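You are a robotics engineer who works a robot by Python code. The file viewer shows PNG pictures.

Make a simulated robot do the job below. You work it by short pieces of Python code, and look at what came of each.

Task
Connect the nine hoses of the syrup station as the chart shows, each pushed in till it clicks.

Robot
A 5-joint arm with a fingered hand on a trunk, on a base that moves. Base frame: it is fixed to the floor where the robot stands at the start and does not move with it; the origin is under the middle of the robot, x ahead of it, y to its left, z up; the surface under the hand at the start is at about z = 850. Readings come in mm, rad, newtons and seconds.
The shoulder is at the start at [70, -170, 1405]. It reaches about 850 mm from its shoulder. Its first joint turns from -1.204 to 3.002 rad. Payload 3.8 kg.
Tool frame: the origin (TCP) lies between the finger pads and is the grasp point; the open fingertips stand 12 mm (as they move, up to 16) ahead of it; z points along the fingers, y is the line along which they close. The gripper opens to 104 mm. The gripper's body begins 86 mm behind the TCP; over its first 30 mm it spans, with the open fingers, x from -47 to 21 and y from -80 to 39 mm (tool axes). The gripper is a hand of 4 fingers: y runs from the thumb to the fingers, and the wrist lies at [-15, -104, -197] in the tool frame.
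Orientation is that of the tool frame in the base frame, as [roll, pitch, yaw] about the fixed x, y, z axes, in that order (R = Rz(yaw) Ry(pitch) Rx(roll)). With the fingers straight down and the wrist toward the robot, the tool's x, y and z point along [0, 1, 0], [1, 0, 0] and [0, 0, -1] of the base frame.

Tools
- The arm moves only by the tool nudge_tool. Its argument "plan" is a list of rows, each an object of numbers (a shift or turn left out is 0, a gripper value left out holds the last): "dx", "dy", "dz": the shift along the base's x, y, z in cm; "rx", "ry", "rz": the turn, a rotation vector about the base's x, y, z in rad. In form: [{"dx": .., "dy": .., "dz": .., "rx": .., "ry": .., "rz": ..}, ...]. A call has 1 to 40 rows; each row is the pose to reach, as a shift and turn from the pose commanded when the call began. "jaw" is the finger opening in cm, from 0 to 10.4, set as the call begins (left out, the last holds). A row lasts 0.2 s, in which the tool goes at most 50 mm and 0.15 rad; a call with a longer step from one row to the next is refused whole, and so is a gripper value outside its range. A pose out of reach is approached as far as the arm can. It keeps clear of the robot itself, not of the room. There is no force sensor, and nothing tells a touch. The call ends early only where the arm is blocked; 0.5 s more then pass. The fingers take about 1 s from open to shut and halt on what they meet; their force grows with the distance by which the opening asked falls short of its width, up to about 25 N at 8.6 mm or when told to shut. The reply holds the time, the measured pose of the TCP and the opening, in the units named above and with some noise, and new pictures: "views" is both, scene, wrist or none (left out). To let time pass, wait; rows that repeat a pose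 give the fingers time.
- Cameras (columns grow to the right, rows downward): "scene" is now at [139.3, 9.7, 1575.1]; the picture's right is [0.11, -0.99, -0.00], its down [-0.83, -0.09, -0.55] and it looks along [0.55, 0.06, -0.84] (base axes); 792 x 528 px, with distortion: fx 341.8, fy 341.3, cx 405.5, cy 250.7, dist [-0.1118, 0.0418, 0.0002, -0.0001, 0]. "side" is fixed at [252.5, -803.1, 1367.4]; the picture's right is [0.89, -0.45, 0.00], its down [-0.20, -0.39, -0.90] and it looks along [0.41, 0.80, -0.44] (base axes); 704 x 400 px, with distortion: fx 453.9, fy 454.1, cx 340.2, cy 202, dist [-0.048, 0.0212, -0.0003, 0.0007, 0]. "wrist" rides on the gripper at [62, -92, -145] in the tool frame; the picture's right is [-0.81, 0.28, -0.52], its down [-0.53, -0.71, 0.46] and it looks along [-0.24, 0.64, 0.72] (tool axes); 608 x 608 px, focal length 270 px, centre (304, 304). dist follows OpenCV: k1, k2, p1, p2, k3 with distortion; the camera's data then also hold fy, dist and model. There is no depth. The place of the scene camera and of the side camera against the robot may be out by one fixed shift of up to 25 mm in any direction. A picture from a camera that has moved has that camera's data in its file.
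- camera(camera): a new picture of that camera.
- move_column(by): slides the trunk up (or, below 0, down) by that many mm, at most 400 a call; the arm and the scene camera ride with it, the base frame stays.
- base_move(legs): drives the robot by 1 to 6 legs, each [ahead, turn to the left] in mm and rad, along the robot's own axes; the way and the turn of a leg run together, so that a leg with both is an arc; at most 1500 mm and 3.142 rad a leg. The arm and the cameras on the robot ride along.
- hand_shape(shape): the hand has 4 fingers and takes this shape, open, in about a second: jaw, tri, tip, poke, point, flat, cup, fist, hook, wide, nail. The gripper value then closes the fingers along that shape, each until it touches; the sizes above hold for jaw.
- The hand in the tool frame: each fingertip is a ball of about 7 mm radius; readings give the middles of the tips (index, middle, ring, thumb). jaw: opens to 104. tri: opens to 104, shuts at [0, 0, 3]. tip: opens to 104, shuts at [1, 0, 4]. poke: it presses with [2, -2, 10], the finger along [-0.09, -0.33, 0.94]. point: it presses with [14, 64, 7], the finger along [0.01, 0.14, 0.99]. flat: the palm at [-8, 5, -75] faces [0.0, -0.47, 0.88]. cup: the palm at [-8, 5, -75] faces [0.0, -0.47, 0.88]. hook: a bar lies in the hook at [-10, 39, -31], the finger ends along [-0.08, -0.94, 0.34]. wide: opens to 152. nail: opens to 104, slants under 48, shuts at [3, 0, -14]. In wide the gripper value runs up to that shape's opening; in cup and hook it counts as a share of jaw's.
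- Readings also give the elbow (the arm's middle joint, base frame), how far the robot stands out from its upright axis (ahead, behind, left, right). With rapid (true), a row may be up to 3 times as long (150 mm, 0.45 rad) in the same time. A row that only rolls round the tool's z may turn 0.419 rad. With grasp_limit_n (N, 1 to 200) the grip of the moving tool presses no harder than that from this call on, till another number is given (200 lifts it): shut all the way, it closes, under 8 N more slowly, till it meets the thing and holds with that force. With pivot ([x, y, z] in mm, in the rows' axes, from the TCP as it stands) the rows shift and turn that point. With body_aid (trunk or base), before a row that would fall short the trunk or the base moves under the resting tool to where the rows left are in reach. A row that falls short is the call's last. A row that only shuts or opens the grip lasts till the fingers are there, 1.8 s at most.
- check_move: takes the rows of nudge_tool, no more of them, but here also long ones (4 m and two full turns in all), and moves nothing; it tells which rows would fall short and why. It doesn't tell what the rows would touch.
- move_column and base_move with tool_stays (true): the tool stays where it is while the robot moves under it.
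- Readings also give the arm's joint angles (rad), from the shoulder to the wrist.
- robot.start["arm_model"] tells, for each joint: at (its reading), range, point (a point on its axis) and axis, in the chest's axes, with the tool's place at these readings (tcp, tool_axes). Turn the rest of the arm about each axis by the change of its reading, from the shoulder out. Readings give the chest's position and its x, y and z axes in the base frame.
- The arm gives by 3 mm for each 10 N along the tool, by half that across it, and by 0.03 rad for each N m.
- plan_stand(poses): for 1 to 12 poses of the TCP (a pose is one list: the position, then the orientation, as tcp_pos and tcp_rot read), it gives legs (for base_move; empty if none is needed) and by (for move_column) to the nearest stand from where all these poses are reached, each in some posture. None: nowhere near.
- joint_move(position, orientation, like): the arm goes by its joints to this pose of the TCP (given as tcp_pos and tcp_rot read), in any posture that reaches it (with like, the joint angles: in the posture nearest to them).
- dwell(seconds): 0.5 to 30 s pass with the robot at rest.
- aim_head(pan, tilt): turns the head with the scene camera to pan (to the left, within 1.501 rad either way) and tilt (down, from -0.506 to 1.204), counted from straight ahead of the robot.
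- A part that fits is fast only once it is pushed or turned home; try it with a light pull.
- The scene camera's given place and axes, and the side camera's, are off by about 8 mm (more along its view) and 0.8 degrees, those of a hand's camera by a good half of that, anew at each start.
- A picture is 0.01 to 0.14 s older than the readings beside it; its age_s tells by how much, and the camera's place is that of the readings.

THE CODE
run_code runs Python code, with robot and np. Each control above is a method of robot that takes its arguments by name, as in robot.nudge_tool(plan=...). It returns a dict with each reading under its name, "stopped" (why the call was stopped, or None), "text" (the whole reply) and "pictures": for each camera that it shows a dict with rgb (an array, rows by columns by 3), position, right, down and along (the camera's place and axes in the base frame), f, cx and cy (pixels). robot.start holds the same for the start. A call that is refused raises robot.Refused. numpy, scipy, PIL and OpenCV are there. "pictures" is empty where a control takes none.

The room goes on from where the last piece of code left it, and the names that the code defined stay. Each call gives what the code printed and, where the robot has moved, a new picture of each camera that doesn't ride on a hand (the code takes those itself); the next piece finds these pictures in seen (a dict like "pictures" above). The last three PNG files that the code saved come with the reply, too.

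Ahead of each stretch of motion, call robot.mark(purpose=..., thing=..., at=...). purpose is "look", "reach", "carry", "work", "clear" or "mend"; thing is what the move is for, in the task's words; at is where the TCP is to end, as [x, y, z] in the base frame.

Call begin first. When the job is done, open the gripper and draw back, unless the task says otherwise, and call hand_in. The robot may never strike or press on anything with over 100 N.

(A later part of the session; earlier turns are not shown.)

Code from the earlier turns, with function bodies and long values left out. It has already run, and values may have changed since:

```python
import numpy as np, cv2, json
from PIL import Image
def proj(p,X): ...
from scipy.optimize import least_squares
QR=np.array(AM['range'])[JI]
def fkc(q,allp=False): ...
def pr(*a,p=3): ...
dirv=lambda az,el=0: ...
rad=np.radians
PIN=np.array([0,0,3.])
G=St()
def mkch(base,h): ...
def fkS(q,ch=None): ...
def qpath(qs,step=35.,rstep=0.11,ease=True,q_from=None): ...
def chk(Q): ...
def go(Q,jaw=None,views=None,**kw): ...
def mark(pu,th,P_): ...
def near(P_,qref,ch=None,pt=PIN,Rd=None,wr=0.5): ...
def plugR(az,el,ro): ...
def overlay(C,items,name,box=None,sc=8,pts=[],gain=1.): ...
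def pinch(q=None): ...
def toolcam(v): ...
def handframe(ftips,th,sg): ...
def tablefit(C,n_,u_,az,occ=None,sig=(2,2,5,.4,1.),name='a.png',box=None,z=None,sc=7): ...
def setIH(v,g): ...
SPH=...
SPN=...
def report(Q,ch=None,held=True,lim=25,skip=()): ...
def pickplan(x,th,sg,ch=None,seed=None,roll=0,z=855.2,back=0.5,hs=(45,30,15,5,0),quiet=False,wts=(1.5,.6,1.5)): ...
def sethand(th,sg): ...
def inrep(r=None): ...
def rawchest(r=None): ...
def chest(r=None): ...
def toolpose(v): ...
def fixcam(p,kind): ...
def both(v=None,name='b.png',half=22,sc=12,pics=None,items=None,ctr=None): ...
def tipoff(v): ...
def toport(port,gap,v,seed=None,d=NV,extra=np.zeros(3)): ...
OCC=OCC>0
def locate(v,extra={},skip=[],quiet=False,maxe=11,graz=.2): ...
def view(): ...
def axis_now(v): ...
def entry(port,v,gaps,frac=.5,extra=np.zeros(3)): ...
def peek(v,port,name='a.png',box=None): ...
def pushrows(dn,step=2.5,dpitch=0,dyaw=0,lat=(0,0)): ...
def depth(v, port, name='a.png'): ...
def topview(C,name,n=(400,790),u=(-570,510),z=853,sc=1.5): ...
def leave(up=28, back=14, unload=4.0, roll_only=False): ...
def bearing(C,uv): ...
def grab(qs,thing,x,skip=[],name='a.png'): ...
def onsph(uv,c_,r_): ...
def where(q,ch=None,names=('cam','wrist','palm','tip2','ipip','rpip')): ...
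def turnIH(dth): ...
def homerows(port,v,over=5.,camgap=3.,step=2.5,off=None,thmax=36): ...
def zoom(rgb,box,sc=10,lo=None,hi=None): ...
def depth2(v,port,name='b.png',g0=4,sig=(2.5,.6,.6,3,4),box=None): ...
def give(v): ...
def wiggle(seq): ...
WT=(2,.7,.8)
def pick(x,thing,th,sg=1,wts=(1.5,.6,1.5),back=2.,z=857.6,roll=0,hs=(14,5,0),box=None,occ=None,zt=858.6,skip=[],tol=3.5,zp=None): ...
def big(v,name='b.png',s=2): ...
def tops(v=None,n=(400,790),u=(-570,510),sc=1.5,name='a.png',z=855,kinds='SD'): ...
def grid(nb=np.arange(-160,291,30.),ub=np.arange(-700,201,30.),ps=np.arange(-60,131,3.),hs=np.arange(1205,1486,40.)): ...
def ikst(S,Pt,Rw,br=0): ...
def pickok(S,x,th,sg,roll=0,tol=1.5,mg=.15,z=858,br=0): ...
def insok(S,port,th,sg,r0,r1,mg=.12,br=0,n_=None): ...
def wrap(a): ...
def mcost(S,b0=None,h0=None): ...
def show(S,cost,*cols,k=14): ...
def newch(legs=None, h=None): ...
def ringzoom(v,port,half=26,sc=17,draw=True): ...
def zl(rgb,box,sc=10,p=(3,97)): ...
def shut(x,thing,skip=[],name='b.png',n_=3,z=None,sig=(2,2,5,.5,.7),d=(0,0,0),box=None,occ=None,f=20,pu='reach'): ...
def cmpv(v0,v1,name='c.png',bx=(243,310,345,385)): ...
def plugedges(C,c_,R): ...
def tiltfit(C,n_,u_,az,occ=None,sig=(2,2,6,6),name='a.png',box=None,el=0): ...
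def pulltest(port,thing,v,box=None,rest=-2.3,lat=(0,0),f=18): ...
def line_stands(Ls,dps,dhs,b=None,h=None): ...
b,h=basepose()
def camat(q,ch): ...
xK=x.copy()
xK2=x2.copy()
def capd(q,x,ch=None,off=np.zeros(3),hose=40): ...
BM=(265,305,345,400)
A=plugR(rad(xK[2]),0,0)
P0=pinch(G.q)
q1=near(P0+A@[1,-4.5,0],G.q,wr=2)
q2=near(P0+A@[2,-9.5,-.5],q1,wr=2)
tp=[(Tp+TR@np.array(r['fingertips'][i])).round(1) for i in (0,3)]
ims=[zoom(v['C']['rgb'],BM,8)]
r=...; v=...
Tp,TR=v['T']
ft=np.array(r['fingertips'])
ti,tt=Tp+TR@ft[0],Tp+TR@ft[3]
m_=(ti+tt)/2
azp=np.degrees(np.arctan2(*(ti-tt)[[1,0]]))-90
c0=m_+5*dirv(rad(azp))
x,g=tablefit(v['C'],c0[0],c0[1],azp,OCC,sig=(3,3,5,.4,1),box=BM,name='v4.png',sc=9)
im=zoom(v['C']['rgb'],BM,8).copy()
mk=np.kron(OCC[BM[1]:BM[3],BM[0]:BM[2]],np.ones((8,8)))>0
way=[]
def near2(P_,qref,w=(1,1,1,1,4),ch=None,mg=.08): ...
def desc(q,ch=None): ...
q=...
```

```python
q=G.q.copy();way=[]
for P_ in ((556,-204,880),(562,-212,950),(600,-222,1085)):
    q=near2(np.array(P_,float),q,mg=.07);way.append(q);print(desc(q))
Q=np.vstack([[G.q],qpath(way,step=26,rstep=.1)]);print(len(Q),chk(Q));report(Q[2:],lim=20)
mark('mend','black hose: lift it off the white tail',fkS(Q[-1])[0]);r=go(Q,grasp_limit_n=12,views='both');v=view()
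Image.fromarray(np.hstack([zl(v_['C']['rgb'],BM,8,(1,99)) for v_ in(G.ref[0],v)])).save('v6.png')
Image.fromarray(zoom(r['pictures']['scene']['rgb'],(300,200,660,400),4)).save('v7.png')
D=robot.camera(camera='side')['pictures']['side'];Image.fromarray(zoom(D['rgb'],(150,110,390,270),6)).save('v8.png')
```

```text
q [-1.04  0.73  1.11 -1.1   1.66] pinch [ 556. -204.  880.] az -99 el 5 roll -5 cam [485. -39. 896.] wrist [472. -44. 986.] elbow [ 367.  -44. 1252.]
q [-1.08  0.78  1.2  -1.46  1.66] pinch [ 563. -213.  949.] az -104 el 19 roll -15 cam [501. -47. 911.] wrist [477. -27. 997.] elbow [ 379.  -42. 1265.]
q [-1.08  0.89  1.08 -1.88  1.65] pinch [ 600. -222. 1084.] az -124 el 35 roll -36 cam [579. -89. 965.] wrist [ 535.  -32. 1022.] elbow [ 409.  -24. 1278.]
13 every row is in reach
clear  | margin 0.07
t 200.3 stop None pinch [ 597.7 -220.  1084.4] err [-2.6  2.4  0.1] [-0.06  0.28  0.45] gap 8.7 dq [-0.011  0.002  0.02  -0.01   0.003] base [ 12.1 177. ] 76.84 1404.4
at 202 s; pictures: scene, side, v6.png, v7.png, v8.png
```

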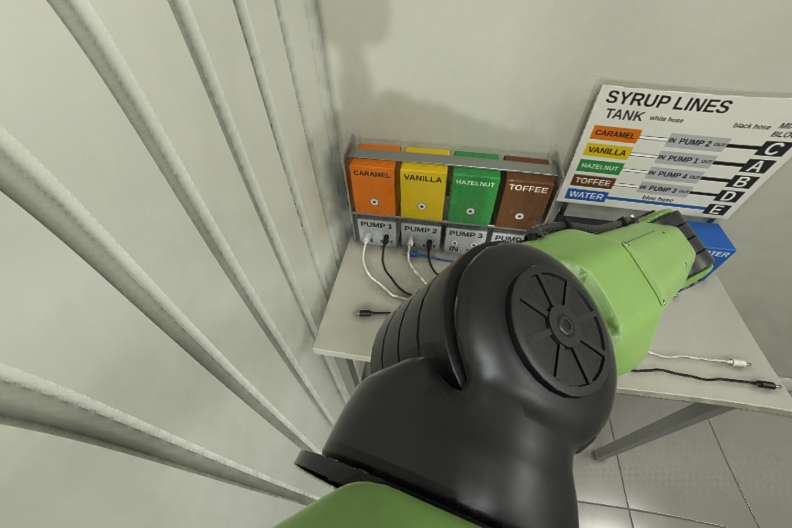

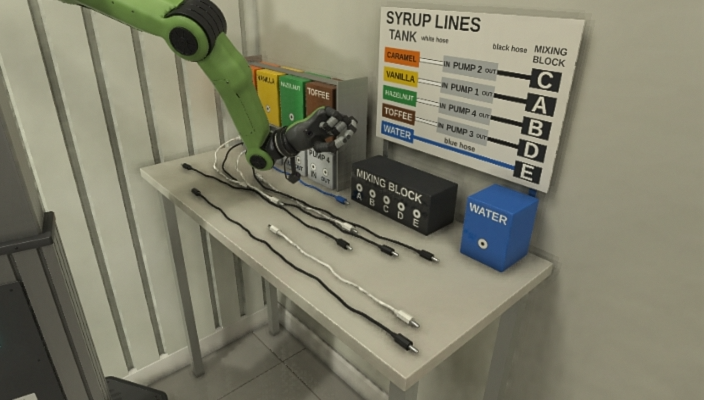

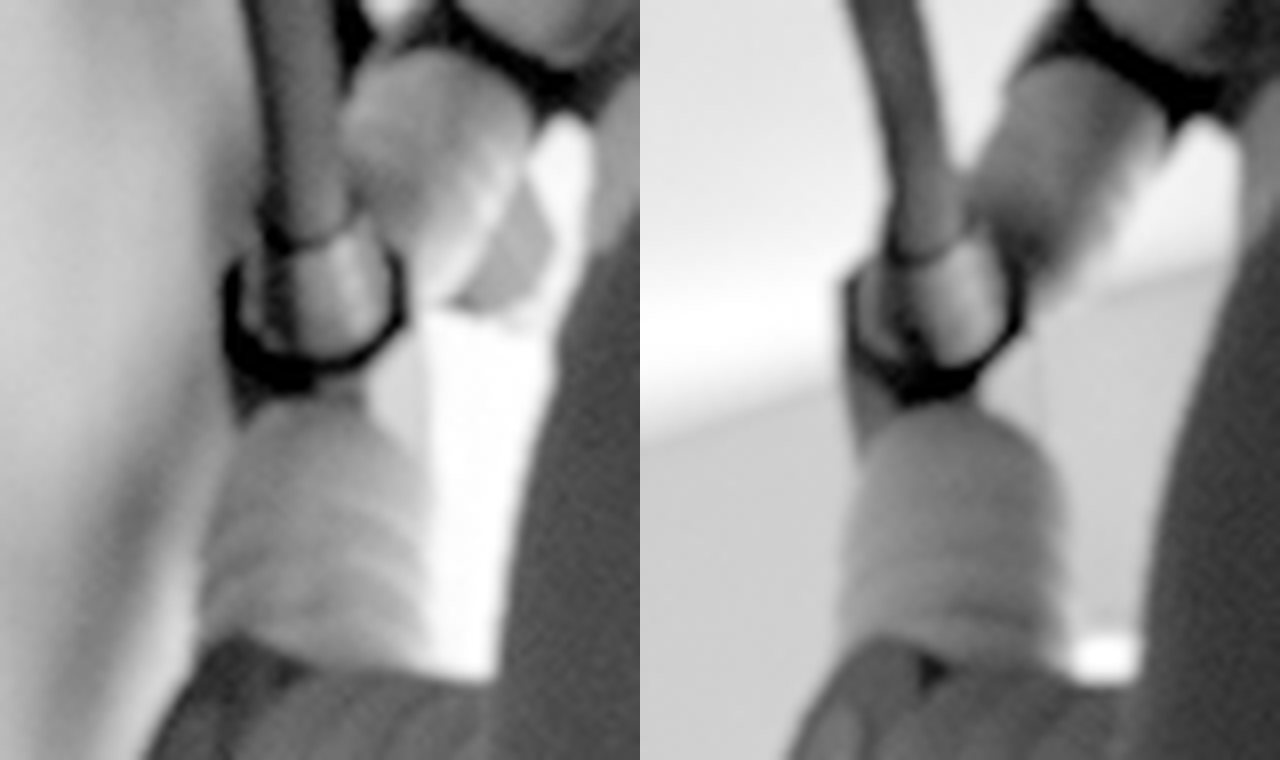

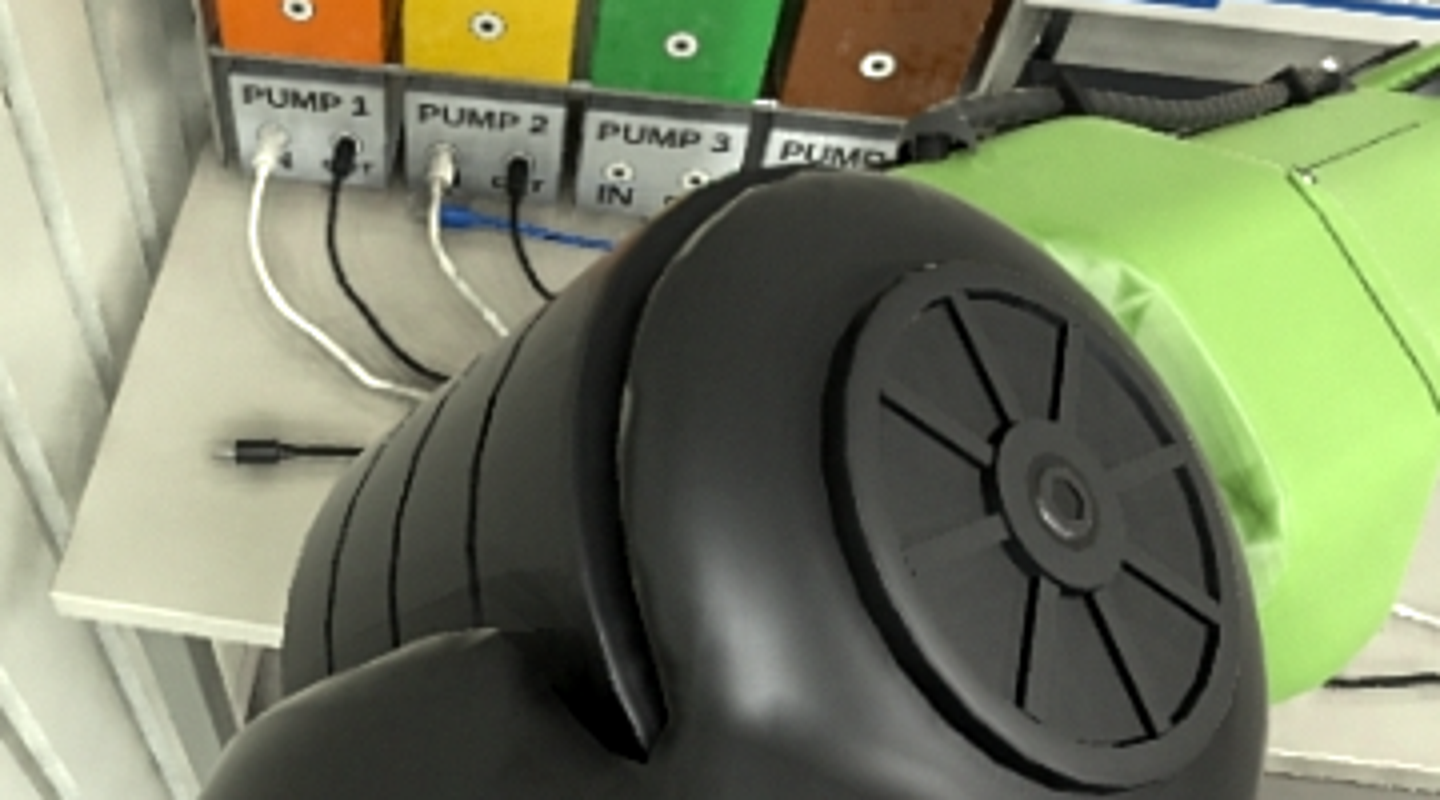

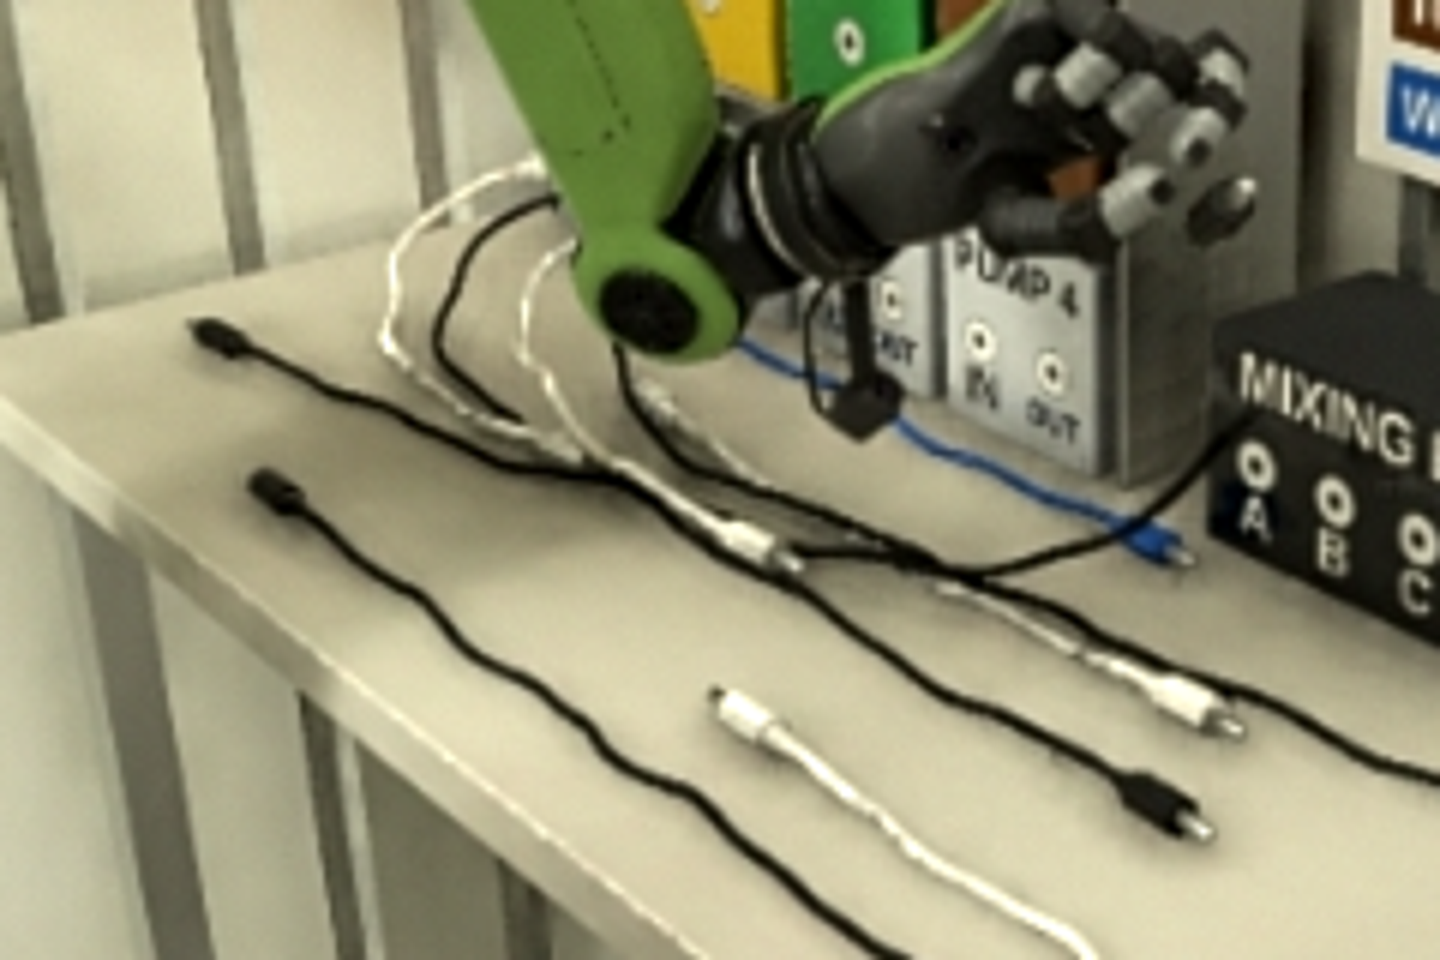

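```python
seen={k:robot.camera(camera=k)['pictures'][k] for k in('scene','side')}
tops(name='w0.png')
Image.fromarray(zoom(seen['side']['rgb'],(170,140,450,280),5)).save('w1.png')
p=robot.camera(camera='wrist')['pictures']['wrist'];Image.fromarray(p['rgb']).resize((1216,1216),Image.BICUBIC).save('w2.png')
```

```text
at 202 s; pictures: w0.png, w1.png, w2.png
```

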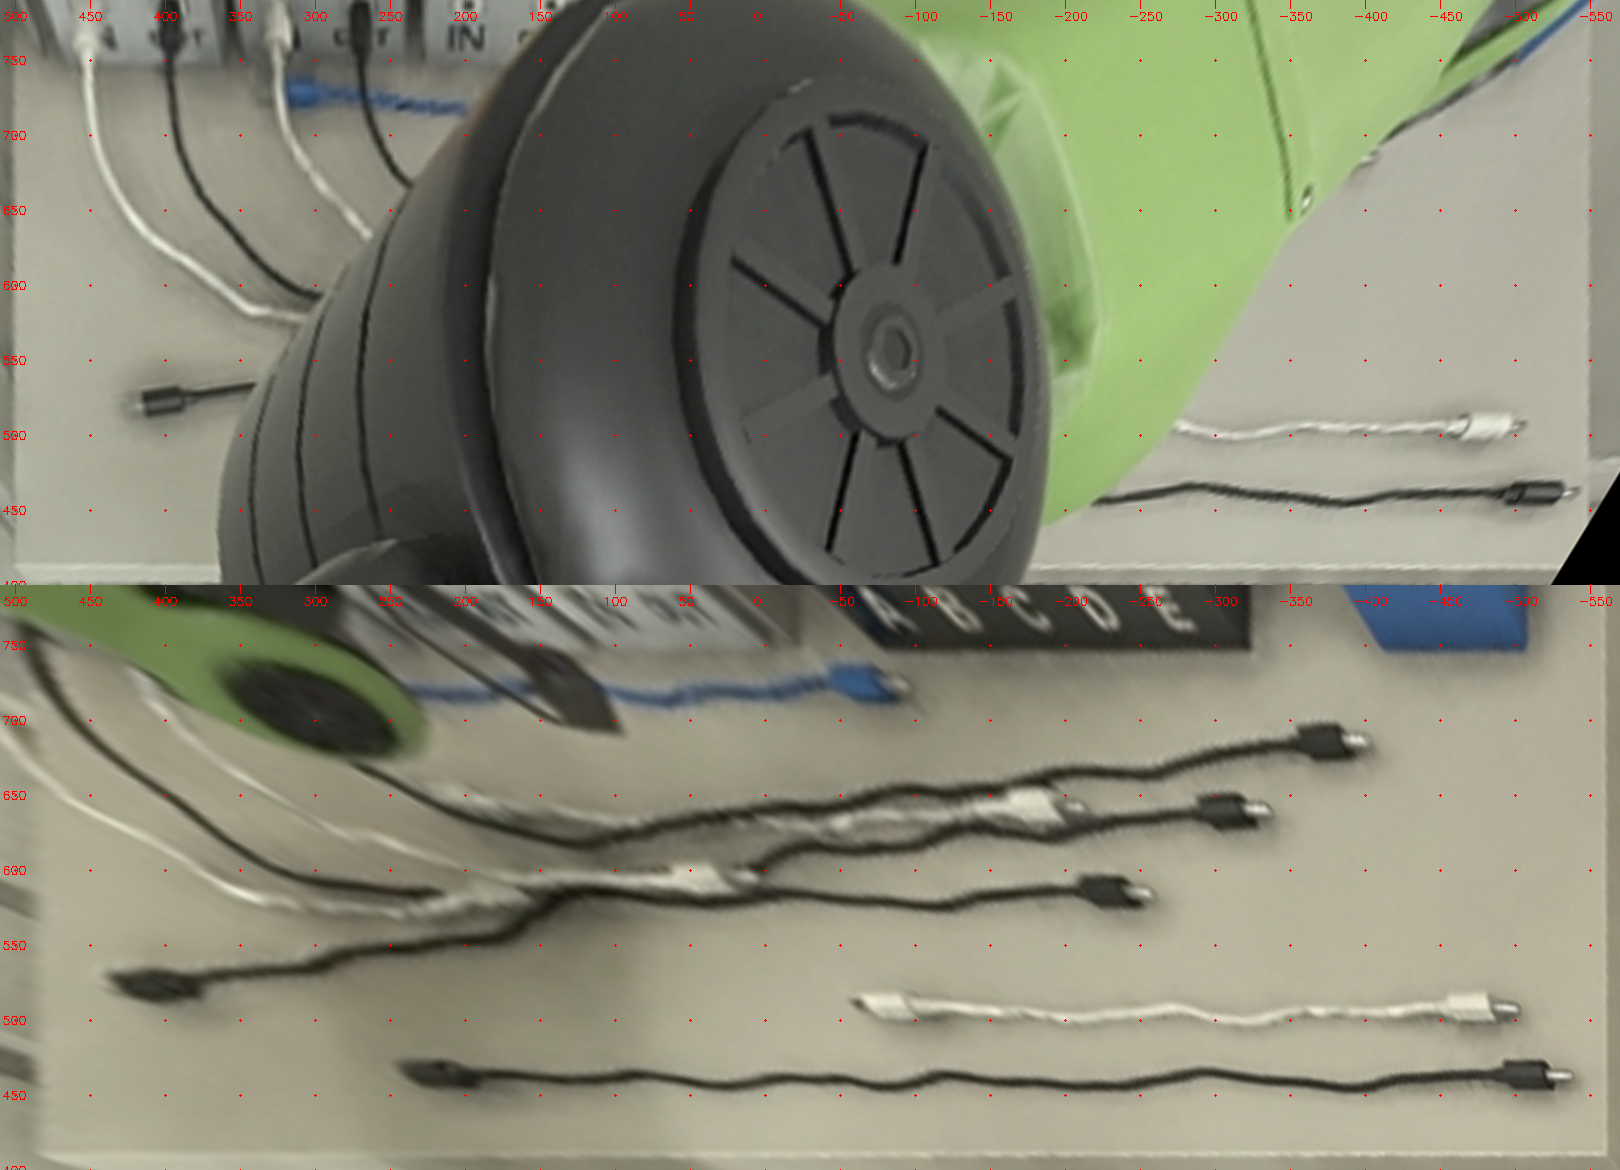

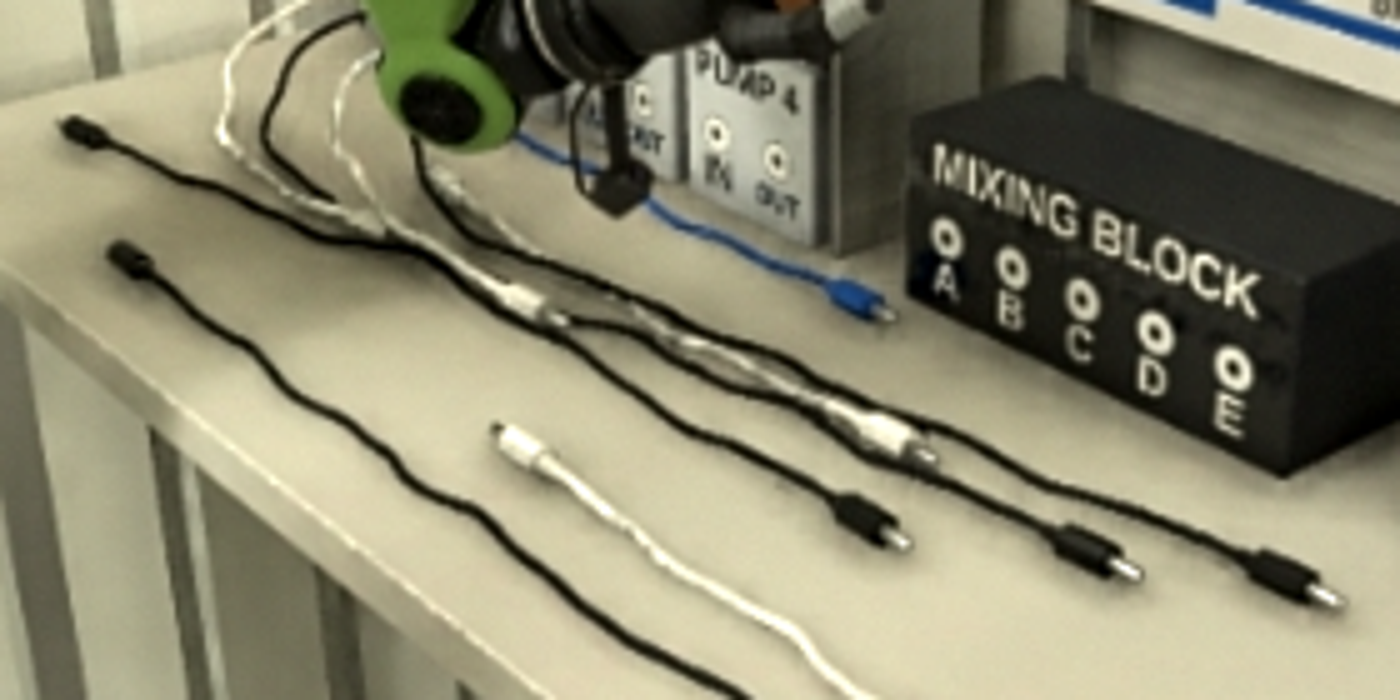

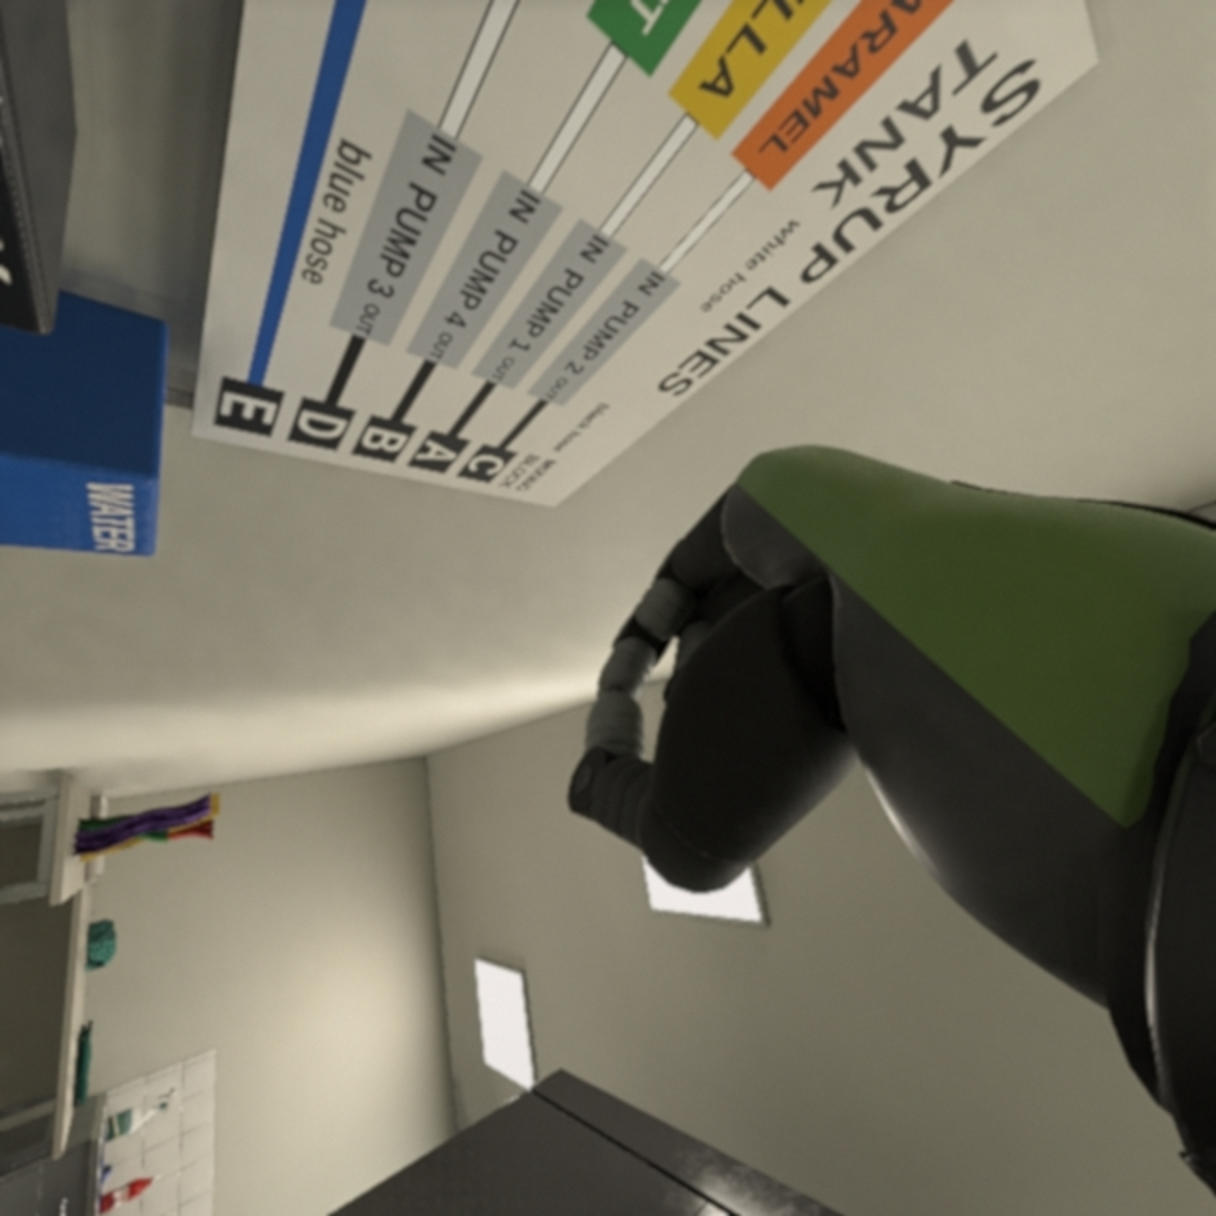

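```python
vr=G.ref[0];Ct=toolcam(vr);ims=[]
for th,back in ((25,4),(30,4),(35,4),(40,4),(30,0)):
    m_,F=handframe(vr['r']['fingertips'],rad(th),-1);c_=m_+F[:,0]*back
    o=overlay(Ct,[(c_,F)],None,box=(285,310,350,400),sc=5,gain=1.6);ims.append(o[:,o.shape[1]//2:])
    d=(SPH[:,:3]-m_)@F;print(th,{SPN[j]:(round(d[j,0]+SPH[j,3]-back-12.75,1),round(d[j,2])) for j in range(len(SPH)) if d[j,0]+SPH[j,3]-back-12.75>-4},'cam',d[SPN.index('cam')].round(),'tip2',d[SPN.index('tip2')].round(1))
Image.fromarray(np.hstack(ims)).save('w3.png')
```

```text
25 {'rpip': (np.float64(11.2), 37), 'rdip': (np.float64(9.1), 35), 'rmcp': (np.float64(1.0), 78)} cam [-114. -109.   89.] tip2 [ -1.1 -35.2   0.1]
30 {'rpip': (np.float64(7.9), 39), 'rdip': (np.float64(6.0), 37)} cam [-121. -109.   78.] tip2 [ -1.1 -35.2   0. ]
35 {'rpip': (np.float64(4.5), 40), 'rdip': (np.float64(2.8), 38)} cam [-127. -109.   67.] tip2 [ -1.1 -35.2  -0.1]
40 {'rpip': (np.float64(0.9), 41), 'rdip': (np.float64(-0.6), 39)} cam [-133. -109.   56.] tip2 [ -1.  -35.2  -0.1]
30 {'mpip': (np.float64(-2.6), 26), 'mdip': (np.float64(-2.6), 23), 'rpip': (np.float64(11.9), 39), 'rdip': (np.float64(10.0), 37), 'rmcp': (np.float64(-1.8), 78)} cam [-121. -109.   78.] tip2 [ -1.1 -35.2   0. ]
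at 202 s; pictures: w3.png
```

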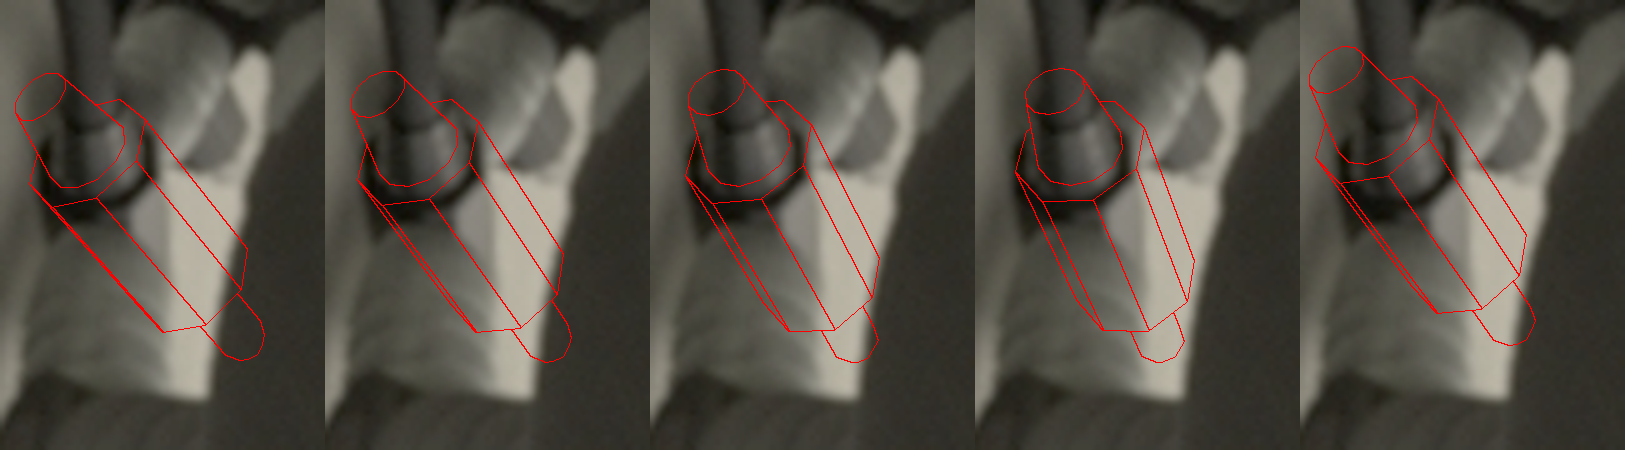

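```python
FTN=[[3.8,11.4,-13.2],0,0,[2.1,-13.6,-15.2]]
xW3=np.array([592,33,-90.]);xW2=np.array([581,157,-85.])
S=line_stands(np.arange(-400,41,20.),np.arange(-40,31,2.),np.arange(-200,81,20.));S=S[(S[:,1]<=200)]
ok,q,res=pickok(S,xW3,41,-1,roll=-4,tol=3,z=862);ok2,ro,qi=insok(S,'car',41,-1,-48,48)
m=ok&ok2;print(ok.sum(),ok2.sum(),m.sum());show(S[m],mcost(S[m]),res[m],q[m],ro[m],qi[m],k=10)
ok3,q3,res3=pickok(S,xW2,41,-1,roll=-4,tol=3);ok4,ro4,qi4=insok(S,'van',41,-1,-48,48)
m2=ok3&ok4;print(ok3.sum(),ok4.sum(),m2.sum());show(S[m2],mcost(S[m2]),res3[m2],q3[m2],ro4[m2],qi4[m2],k=10)
print((m&m2).sum())
```

```text
602 2684 275
n   12 u  177 psi  77 h 1424 cost    8 0.9 [-0.82  0.81  1.42 -1.24  1.54] -3.0 [-0.49  1.26  1.38 -0.25  0.53]
n   12 u  177 psi  75 h 1404 cost   14 -1.1 [-0.86  0.88  1.52 -1.3   1.56] -1.2 [-0.46  1.29  1.43 -0.28  0.52]
n   12 u  177 psi  75 h 1424 cost   22 2.2 [-0.78  0.81  1.43 -1.26  1.49] 1.6 [-0.43  1.19  1.35 -0.16  0.5 ]
n   12 u  177 psi  73 h 1404 cost   28 0.3 [-0.82  0.87  1.52 -1.31  1.5 ] 4.1 [-0.4   1.21  1.41 -0.2   0.49]
n   12 u  177 psi  79 h 1444 cost   30 2.8 [-0.78  0.75  1.32 -1.19  1.52] -4.5 [-0.51  1.22  1.32 -0.22  0.52]
n   12 u  177 psi  71 h 1404 cost   42 1.7 [-0.77  0.86  1.53 -1.33  1.45] 9.2 [-0.33  1.13  1.37 -0.09  0.45]
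n   12 u  177 psi  81 h 1444 cost   44 1.7 [-0.82  0.75  1.31 -1.17  1.56] -8.7 [-0.56  1.28  1.33 -0.3   0.53]
n   12 u  177 psi  71 h 1384 cost   50 -1.9 [-0.84  0.93  1.61 -1.36  1.52] 6.9 [-0.34  1.23  1.46 -0.24  0.47]
n    8 u  158 psi  77 h 1404 cost   60 -2.6 [-0.85  0.88  1.51 -1.31  1.57] -0.3 [-0.43  1.28  1.39 -0.28  0.51]
n   12 u  177 psi  69 h 1384 cost   64 -0.3 [-0.79  0.92  1.61 -1.38  1.46] 12.6 [-0.28  1.14  1.42 -0.14  0.43]
449 2641 32
n  -33 u  -18 psi  95 h 1444 cost  382 1.8 [-0.19  0.72  0.93 -1.34  1.25] -8.2 [-0.57  1.26  0.9  -0.04  0.66]
n  -33 u  -18 psi  97 h 1464 cost  404 2.9 [-0.15  0.69  0.78 -1.25  1.26] -7.5 [-0.56  1.17  0.78  0.09  0.69]
n  -29 u    2 psi  99 h 1484 cost  406 2.7 [-0.18  0.66  0.69 -1.16  1.31] -11.2 [-0.59  1.15  0.76  0.05  0.64]
n  -43 u  -57 psi  95 h 1424 cost  414 2.7 [-0.09  0.73  0.89 -1.38  1.18] -0.3 [-0.4   1.23  0.81  0.03  0.62]
n  -38 u  -37 psi  97 h 1444 cost  416 1.2 [-0.15  0.72  0.85 -1.32  1.24] -5.5 [-0.55  1.22  0.8   0.07  0.71]
n  -33 u  -18 psi  99 h 1464 cost  418 0.4 [-0.19  0.7   0.78 -1.24  1.3 ] -9.8 [-0.59  1.2   0.78  0.04  0.68]
n  -29 u    2 psi 101 h 1484 cost  420 0.5 [-0.22  0.68  0.68 -1.14  1.35] -13.2 [-0.65  1.15  0.74  0.08  0.7 ]
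n  -47 u  -76 psi  95 h 1404 cost  426 1.9 [-0.06  0.76  0.93 -1.43  1.15] 2.9 [-0.4   1.24  0.79  0.1   0.7 ]
n  -43 u  -57 psi  97 h 1424 cost  428 -0.3 [-0.13  0.76  0.9  -1.37  1.22] -3.2 [-0.51  1.25  0.8   0.06  0.72]
n  -38 u  -37 psi  99 h 1464 cost  438 2.6 [-0.1   0.7   0.68 -1.21  1.25] -4.4 [-0.46  1.14  0.67  0.14  0.63]
0
at 202 s; pictures: none, as the robot has not moved
```

```python
G.th=41;G.sg=-1;sethand(41,-1)
qs=pickplan(xW3,41,-1,seed=np.array([-0.86,0.86,1.5,-1.28,1.56]),z=861,hs=(55,30,0),wts=WT,roll=-3,back=4.5)
for q in qs: print(desc(q))
qv=near2(np.array([597,-90,975.]),(G.q+qs[0])/2);print(desc(qv))
Q=qpath([qv,qs[0]],step=42,rstep=.13);print(len(Q),chk(Q));report(Q,held=False)
mark('reach','white hose of P2 IN, free plug',fkS(qs[-1])[0]);r=go(Q,jaw=2.5,grasp_limit_n=200,views='wrist');v=locate(view());big(v,'w4.png')
def hoverfit(v,x0,name,sig=(5,5,10,3,5),half=50,z=None,occ=None):
    uv=proj(v['C'],[[x0[0],x0[1],z or 858]])[0].round().astype(int);return tablefit(v['C'],x0[0],x0[1],x0[2],occ,sig=sig,box=(uv[0]-half,uv[1]-half,uv[0]+half,uv[1]+half),name=name,z=z)
x,g=hoverfit(v,xW3,'w5.png',z=861)
```

```text
pick q [-0.88  0.86  1.51 -1.3   1.59] err roll,pitch,yaw [0.2 0.3 0.6] 0.03
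q [-1.09  1.02  1.72 -1.42  1.74] pinch [592.  37. 916.] az -84 el 3 roll -6 cam [473. 166. 959.] wrist [ 462.  139. 1046.] elbow [ 441.    0. 1295.]
q [-0.98  0.94  1.63 -1.38  1.66] pinch [592.  37. 891.] az -86 el 2 roll -5 cam [481. 171. 940.] wrist [ 470.  142. 1027.] elbow [ 425.   -3. 1268.]
q [-0.88  0.86  1.51 -1.3   1.59] pinch [592.  37. 861.] az -89 el 0 roll -3 cam [488. 174. 918.] wrist [ 480.  143. 1004.] elbow [ 409.    0. 1241.]
q [-1.07  0.93  1.5  -1.73  1.7 ] pinch [597. -90. 975.] az -104 el 24 roll -20 cam [518.  67. 936.] wrist [ 483.   80. 1020.] elbow [ 420.  -16. 1281.]
11 every row is in reach
clear  | margin 0.07
t 205.0 stop None pinch [587.8  40.1 916.5] err [-4.   2.6  0.6] [0.08 0.18 0.4 ] gap 24.8 dq [-0.011  0.007  0.017 -0.006  0.009] base [ 12.1 177. ] 76.84 1404.4
rings ['3out', '4in', '4out', 'tof'] maxres 0.03 d [ 0.7 -1.3 -0.1 -1.5  0.4 -0.8] pinch [588.9  39.3 917. ] off [-3.   1.8  1.2]
table fit [584.3  38.4 -84.9 864.9  -1.5   0.6] 374.3
at 205 s; pictures: scene, side, w4.png, w5.png
```

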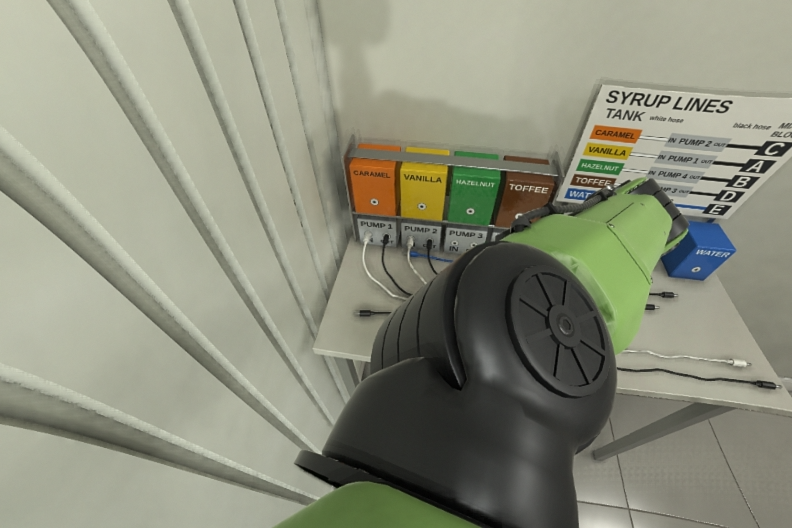

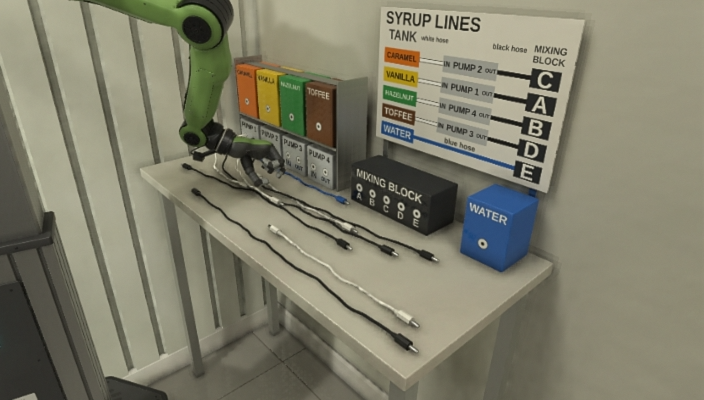

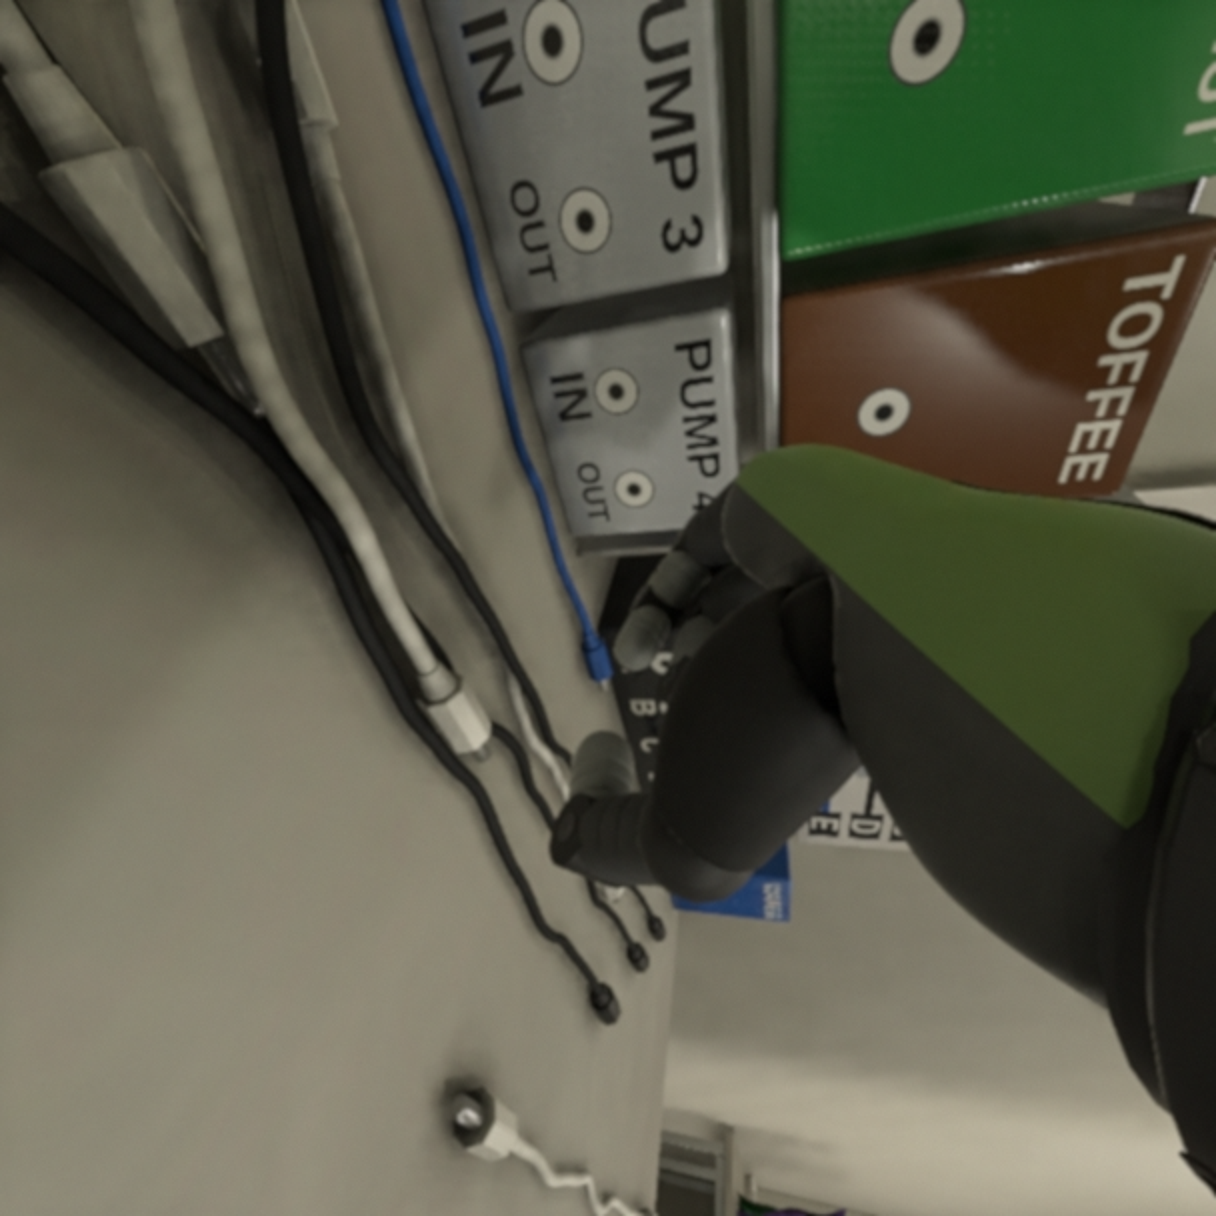

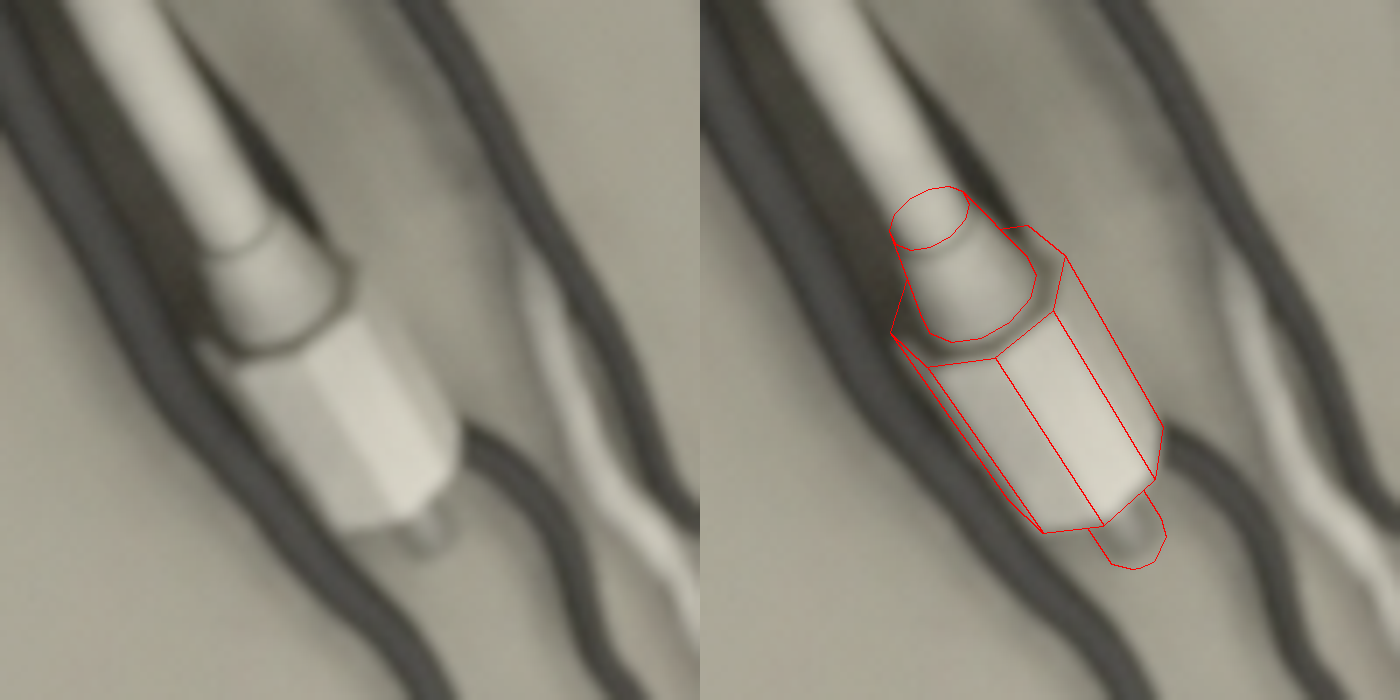

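```python
vh=v;o=v['C']['position'];d=g[0]-o;Cd=fixcam(seen['side'],'D');ims=[]
for z_ in (858,860.5,863,865.5):
    c_=o+d*(z_-o[2])/d[2];uv=proj(Cd,g[0])[0].round().astype(int);print(z_,c_.round(1))
    ims.append(overlay(Cd,[(c_,g[1])],None,box=(uv[0]-16,uv[1]-14,uv[0]+16,uv[1]+14),sc=12,gain=1.2)[:,(0 if z_==858 else 384):])
Image.fromarray(np.hstack(ims)).save('w6.png')
uv=proj(Cd,[[587,-232,858]])[0].round().astype(int);overlay(Cd,[(np.array([xK2[0],xK2[1],858.]),plugR(rad(xK2[2]),0,0))],'w7.png',box=(uv[0]-16,uv[1]-14,uv[0]+16,uv[1]+14),sc=12)
```

```text
858 [591.7  29.5 858. ]
860.5 [589.   32.7 860.5]
863 [586.3  35.9 863. ]
865.5 [583.7  39.1 865.5]
at 205 s; pictures: w6.png, w7.png
```

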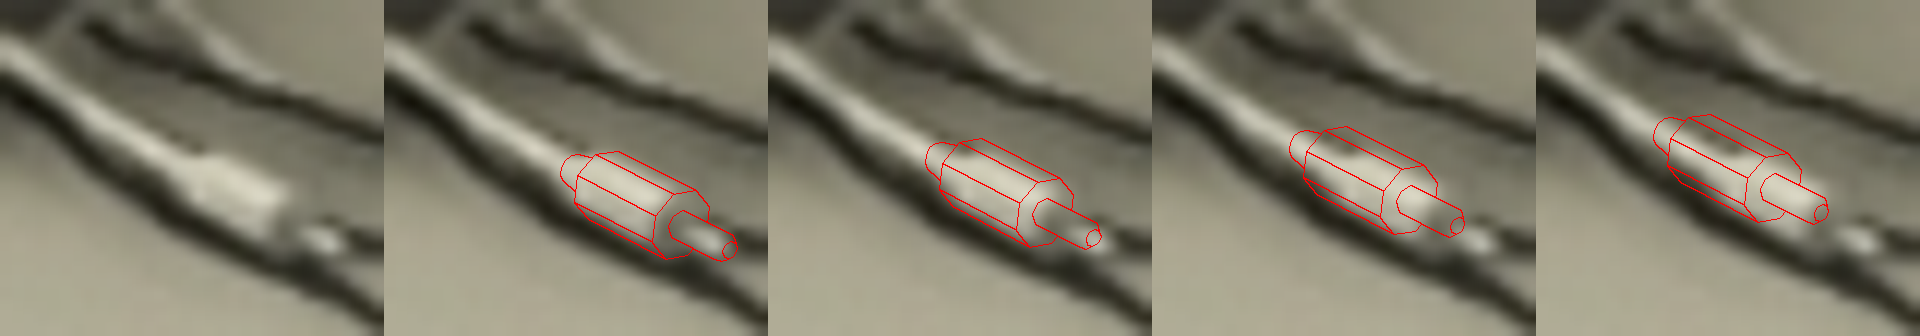

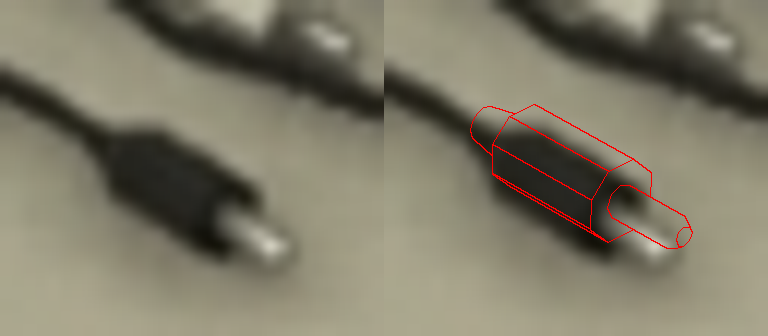

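```python
off=v['off'].copy();xx=np.array([588.6-off[0],33.2-off[1],-85.]);xh=x.copy();gh=g
qs=pickplan(xx,41,-1,z=860.5-off[2],hs=(13,0),wts=WT,roll=-3,back=4.5)
Q=qpath([qs[0]],step=18);r=go(Q,views='wrist');v=locate(view())
x,g=hoverfit(v,[588.6,33.2,-85],'w8.png',z=861,sig=(3,3,6,2,4),occ=OCC)
def tri2(v1,c1,v2,c2):
    A=np.zeros((3,3));b_=np.zeros(3)
    for v_,c_ in((v1,c1),(v2,c2)):
        o=v_['C']['position'];d=(c_-o)/np.linalg.norm(c_-o);M=np.eye(3)-np.outer(d,d);A+=M;b_+=M@o
    X=np.linalg.solve(A,b_);return X
print('tri',tri2(vh,gh[0],v,g[0]))
```

```text
pick q [-0.91  0.87  1.52 -1.25  1.61] err roll,pitch,yaw [-0.7 -1.3 -2.8] 0.11
t 206.4 stop None pinch [587.4  37.9 873.4] err [-3.8  2.   1. ] [0.19 0.16 0.52] gap 24.8 dq [-0.012  0.005  0.018 -0.005  0.006] base [ 12.1 177. ] 76.84 1404.4
rings ['3out', '4in', 'tof'] maxres 0.07 d [ 0.1 -0.4  0.  -0.4  0.2 -0.2] pinch [588.2  37.6 873.4] off [-3.   1.7  1.1]
table fit [580.4  40.7 -96.2 859.6  11.7   0.8] 216.4
tri [614.73  -0.58 834.53]
at 206 s; pictures: scene, side, w8.png
```

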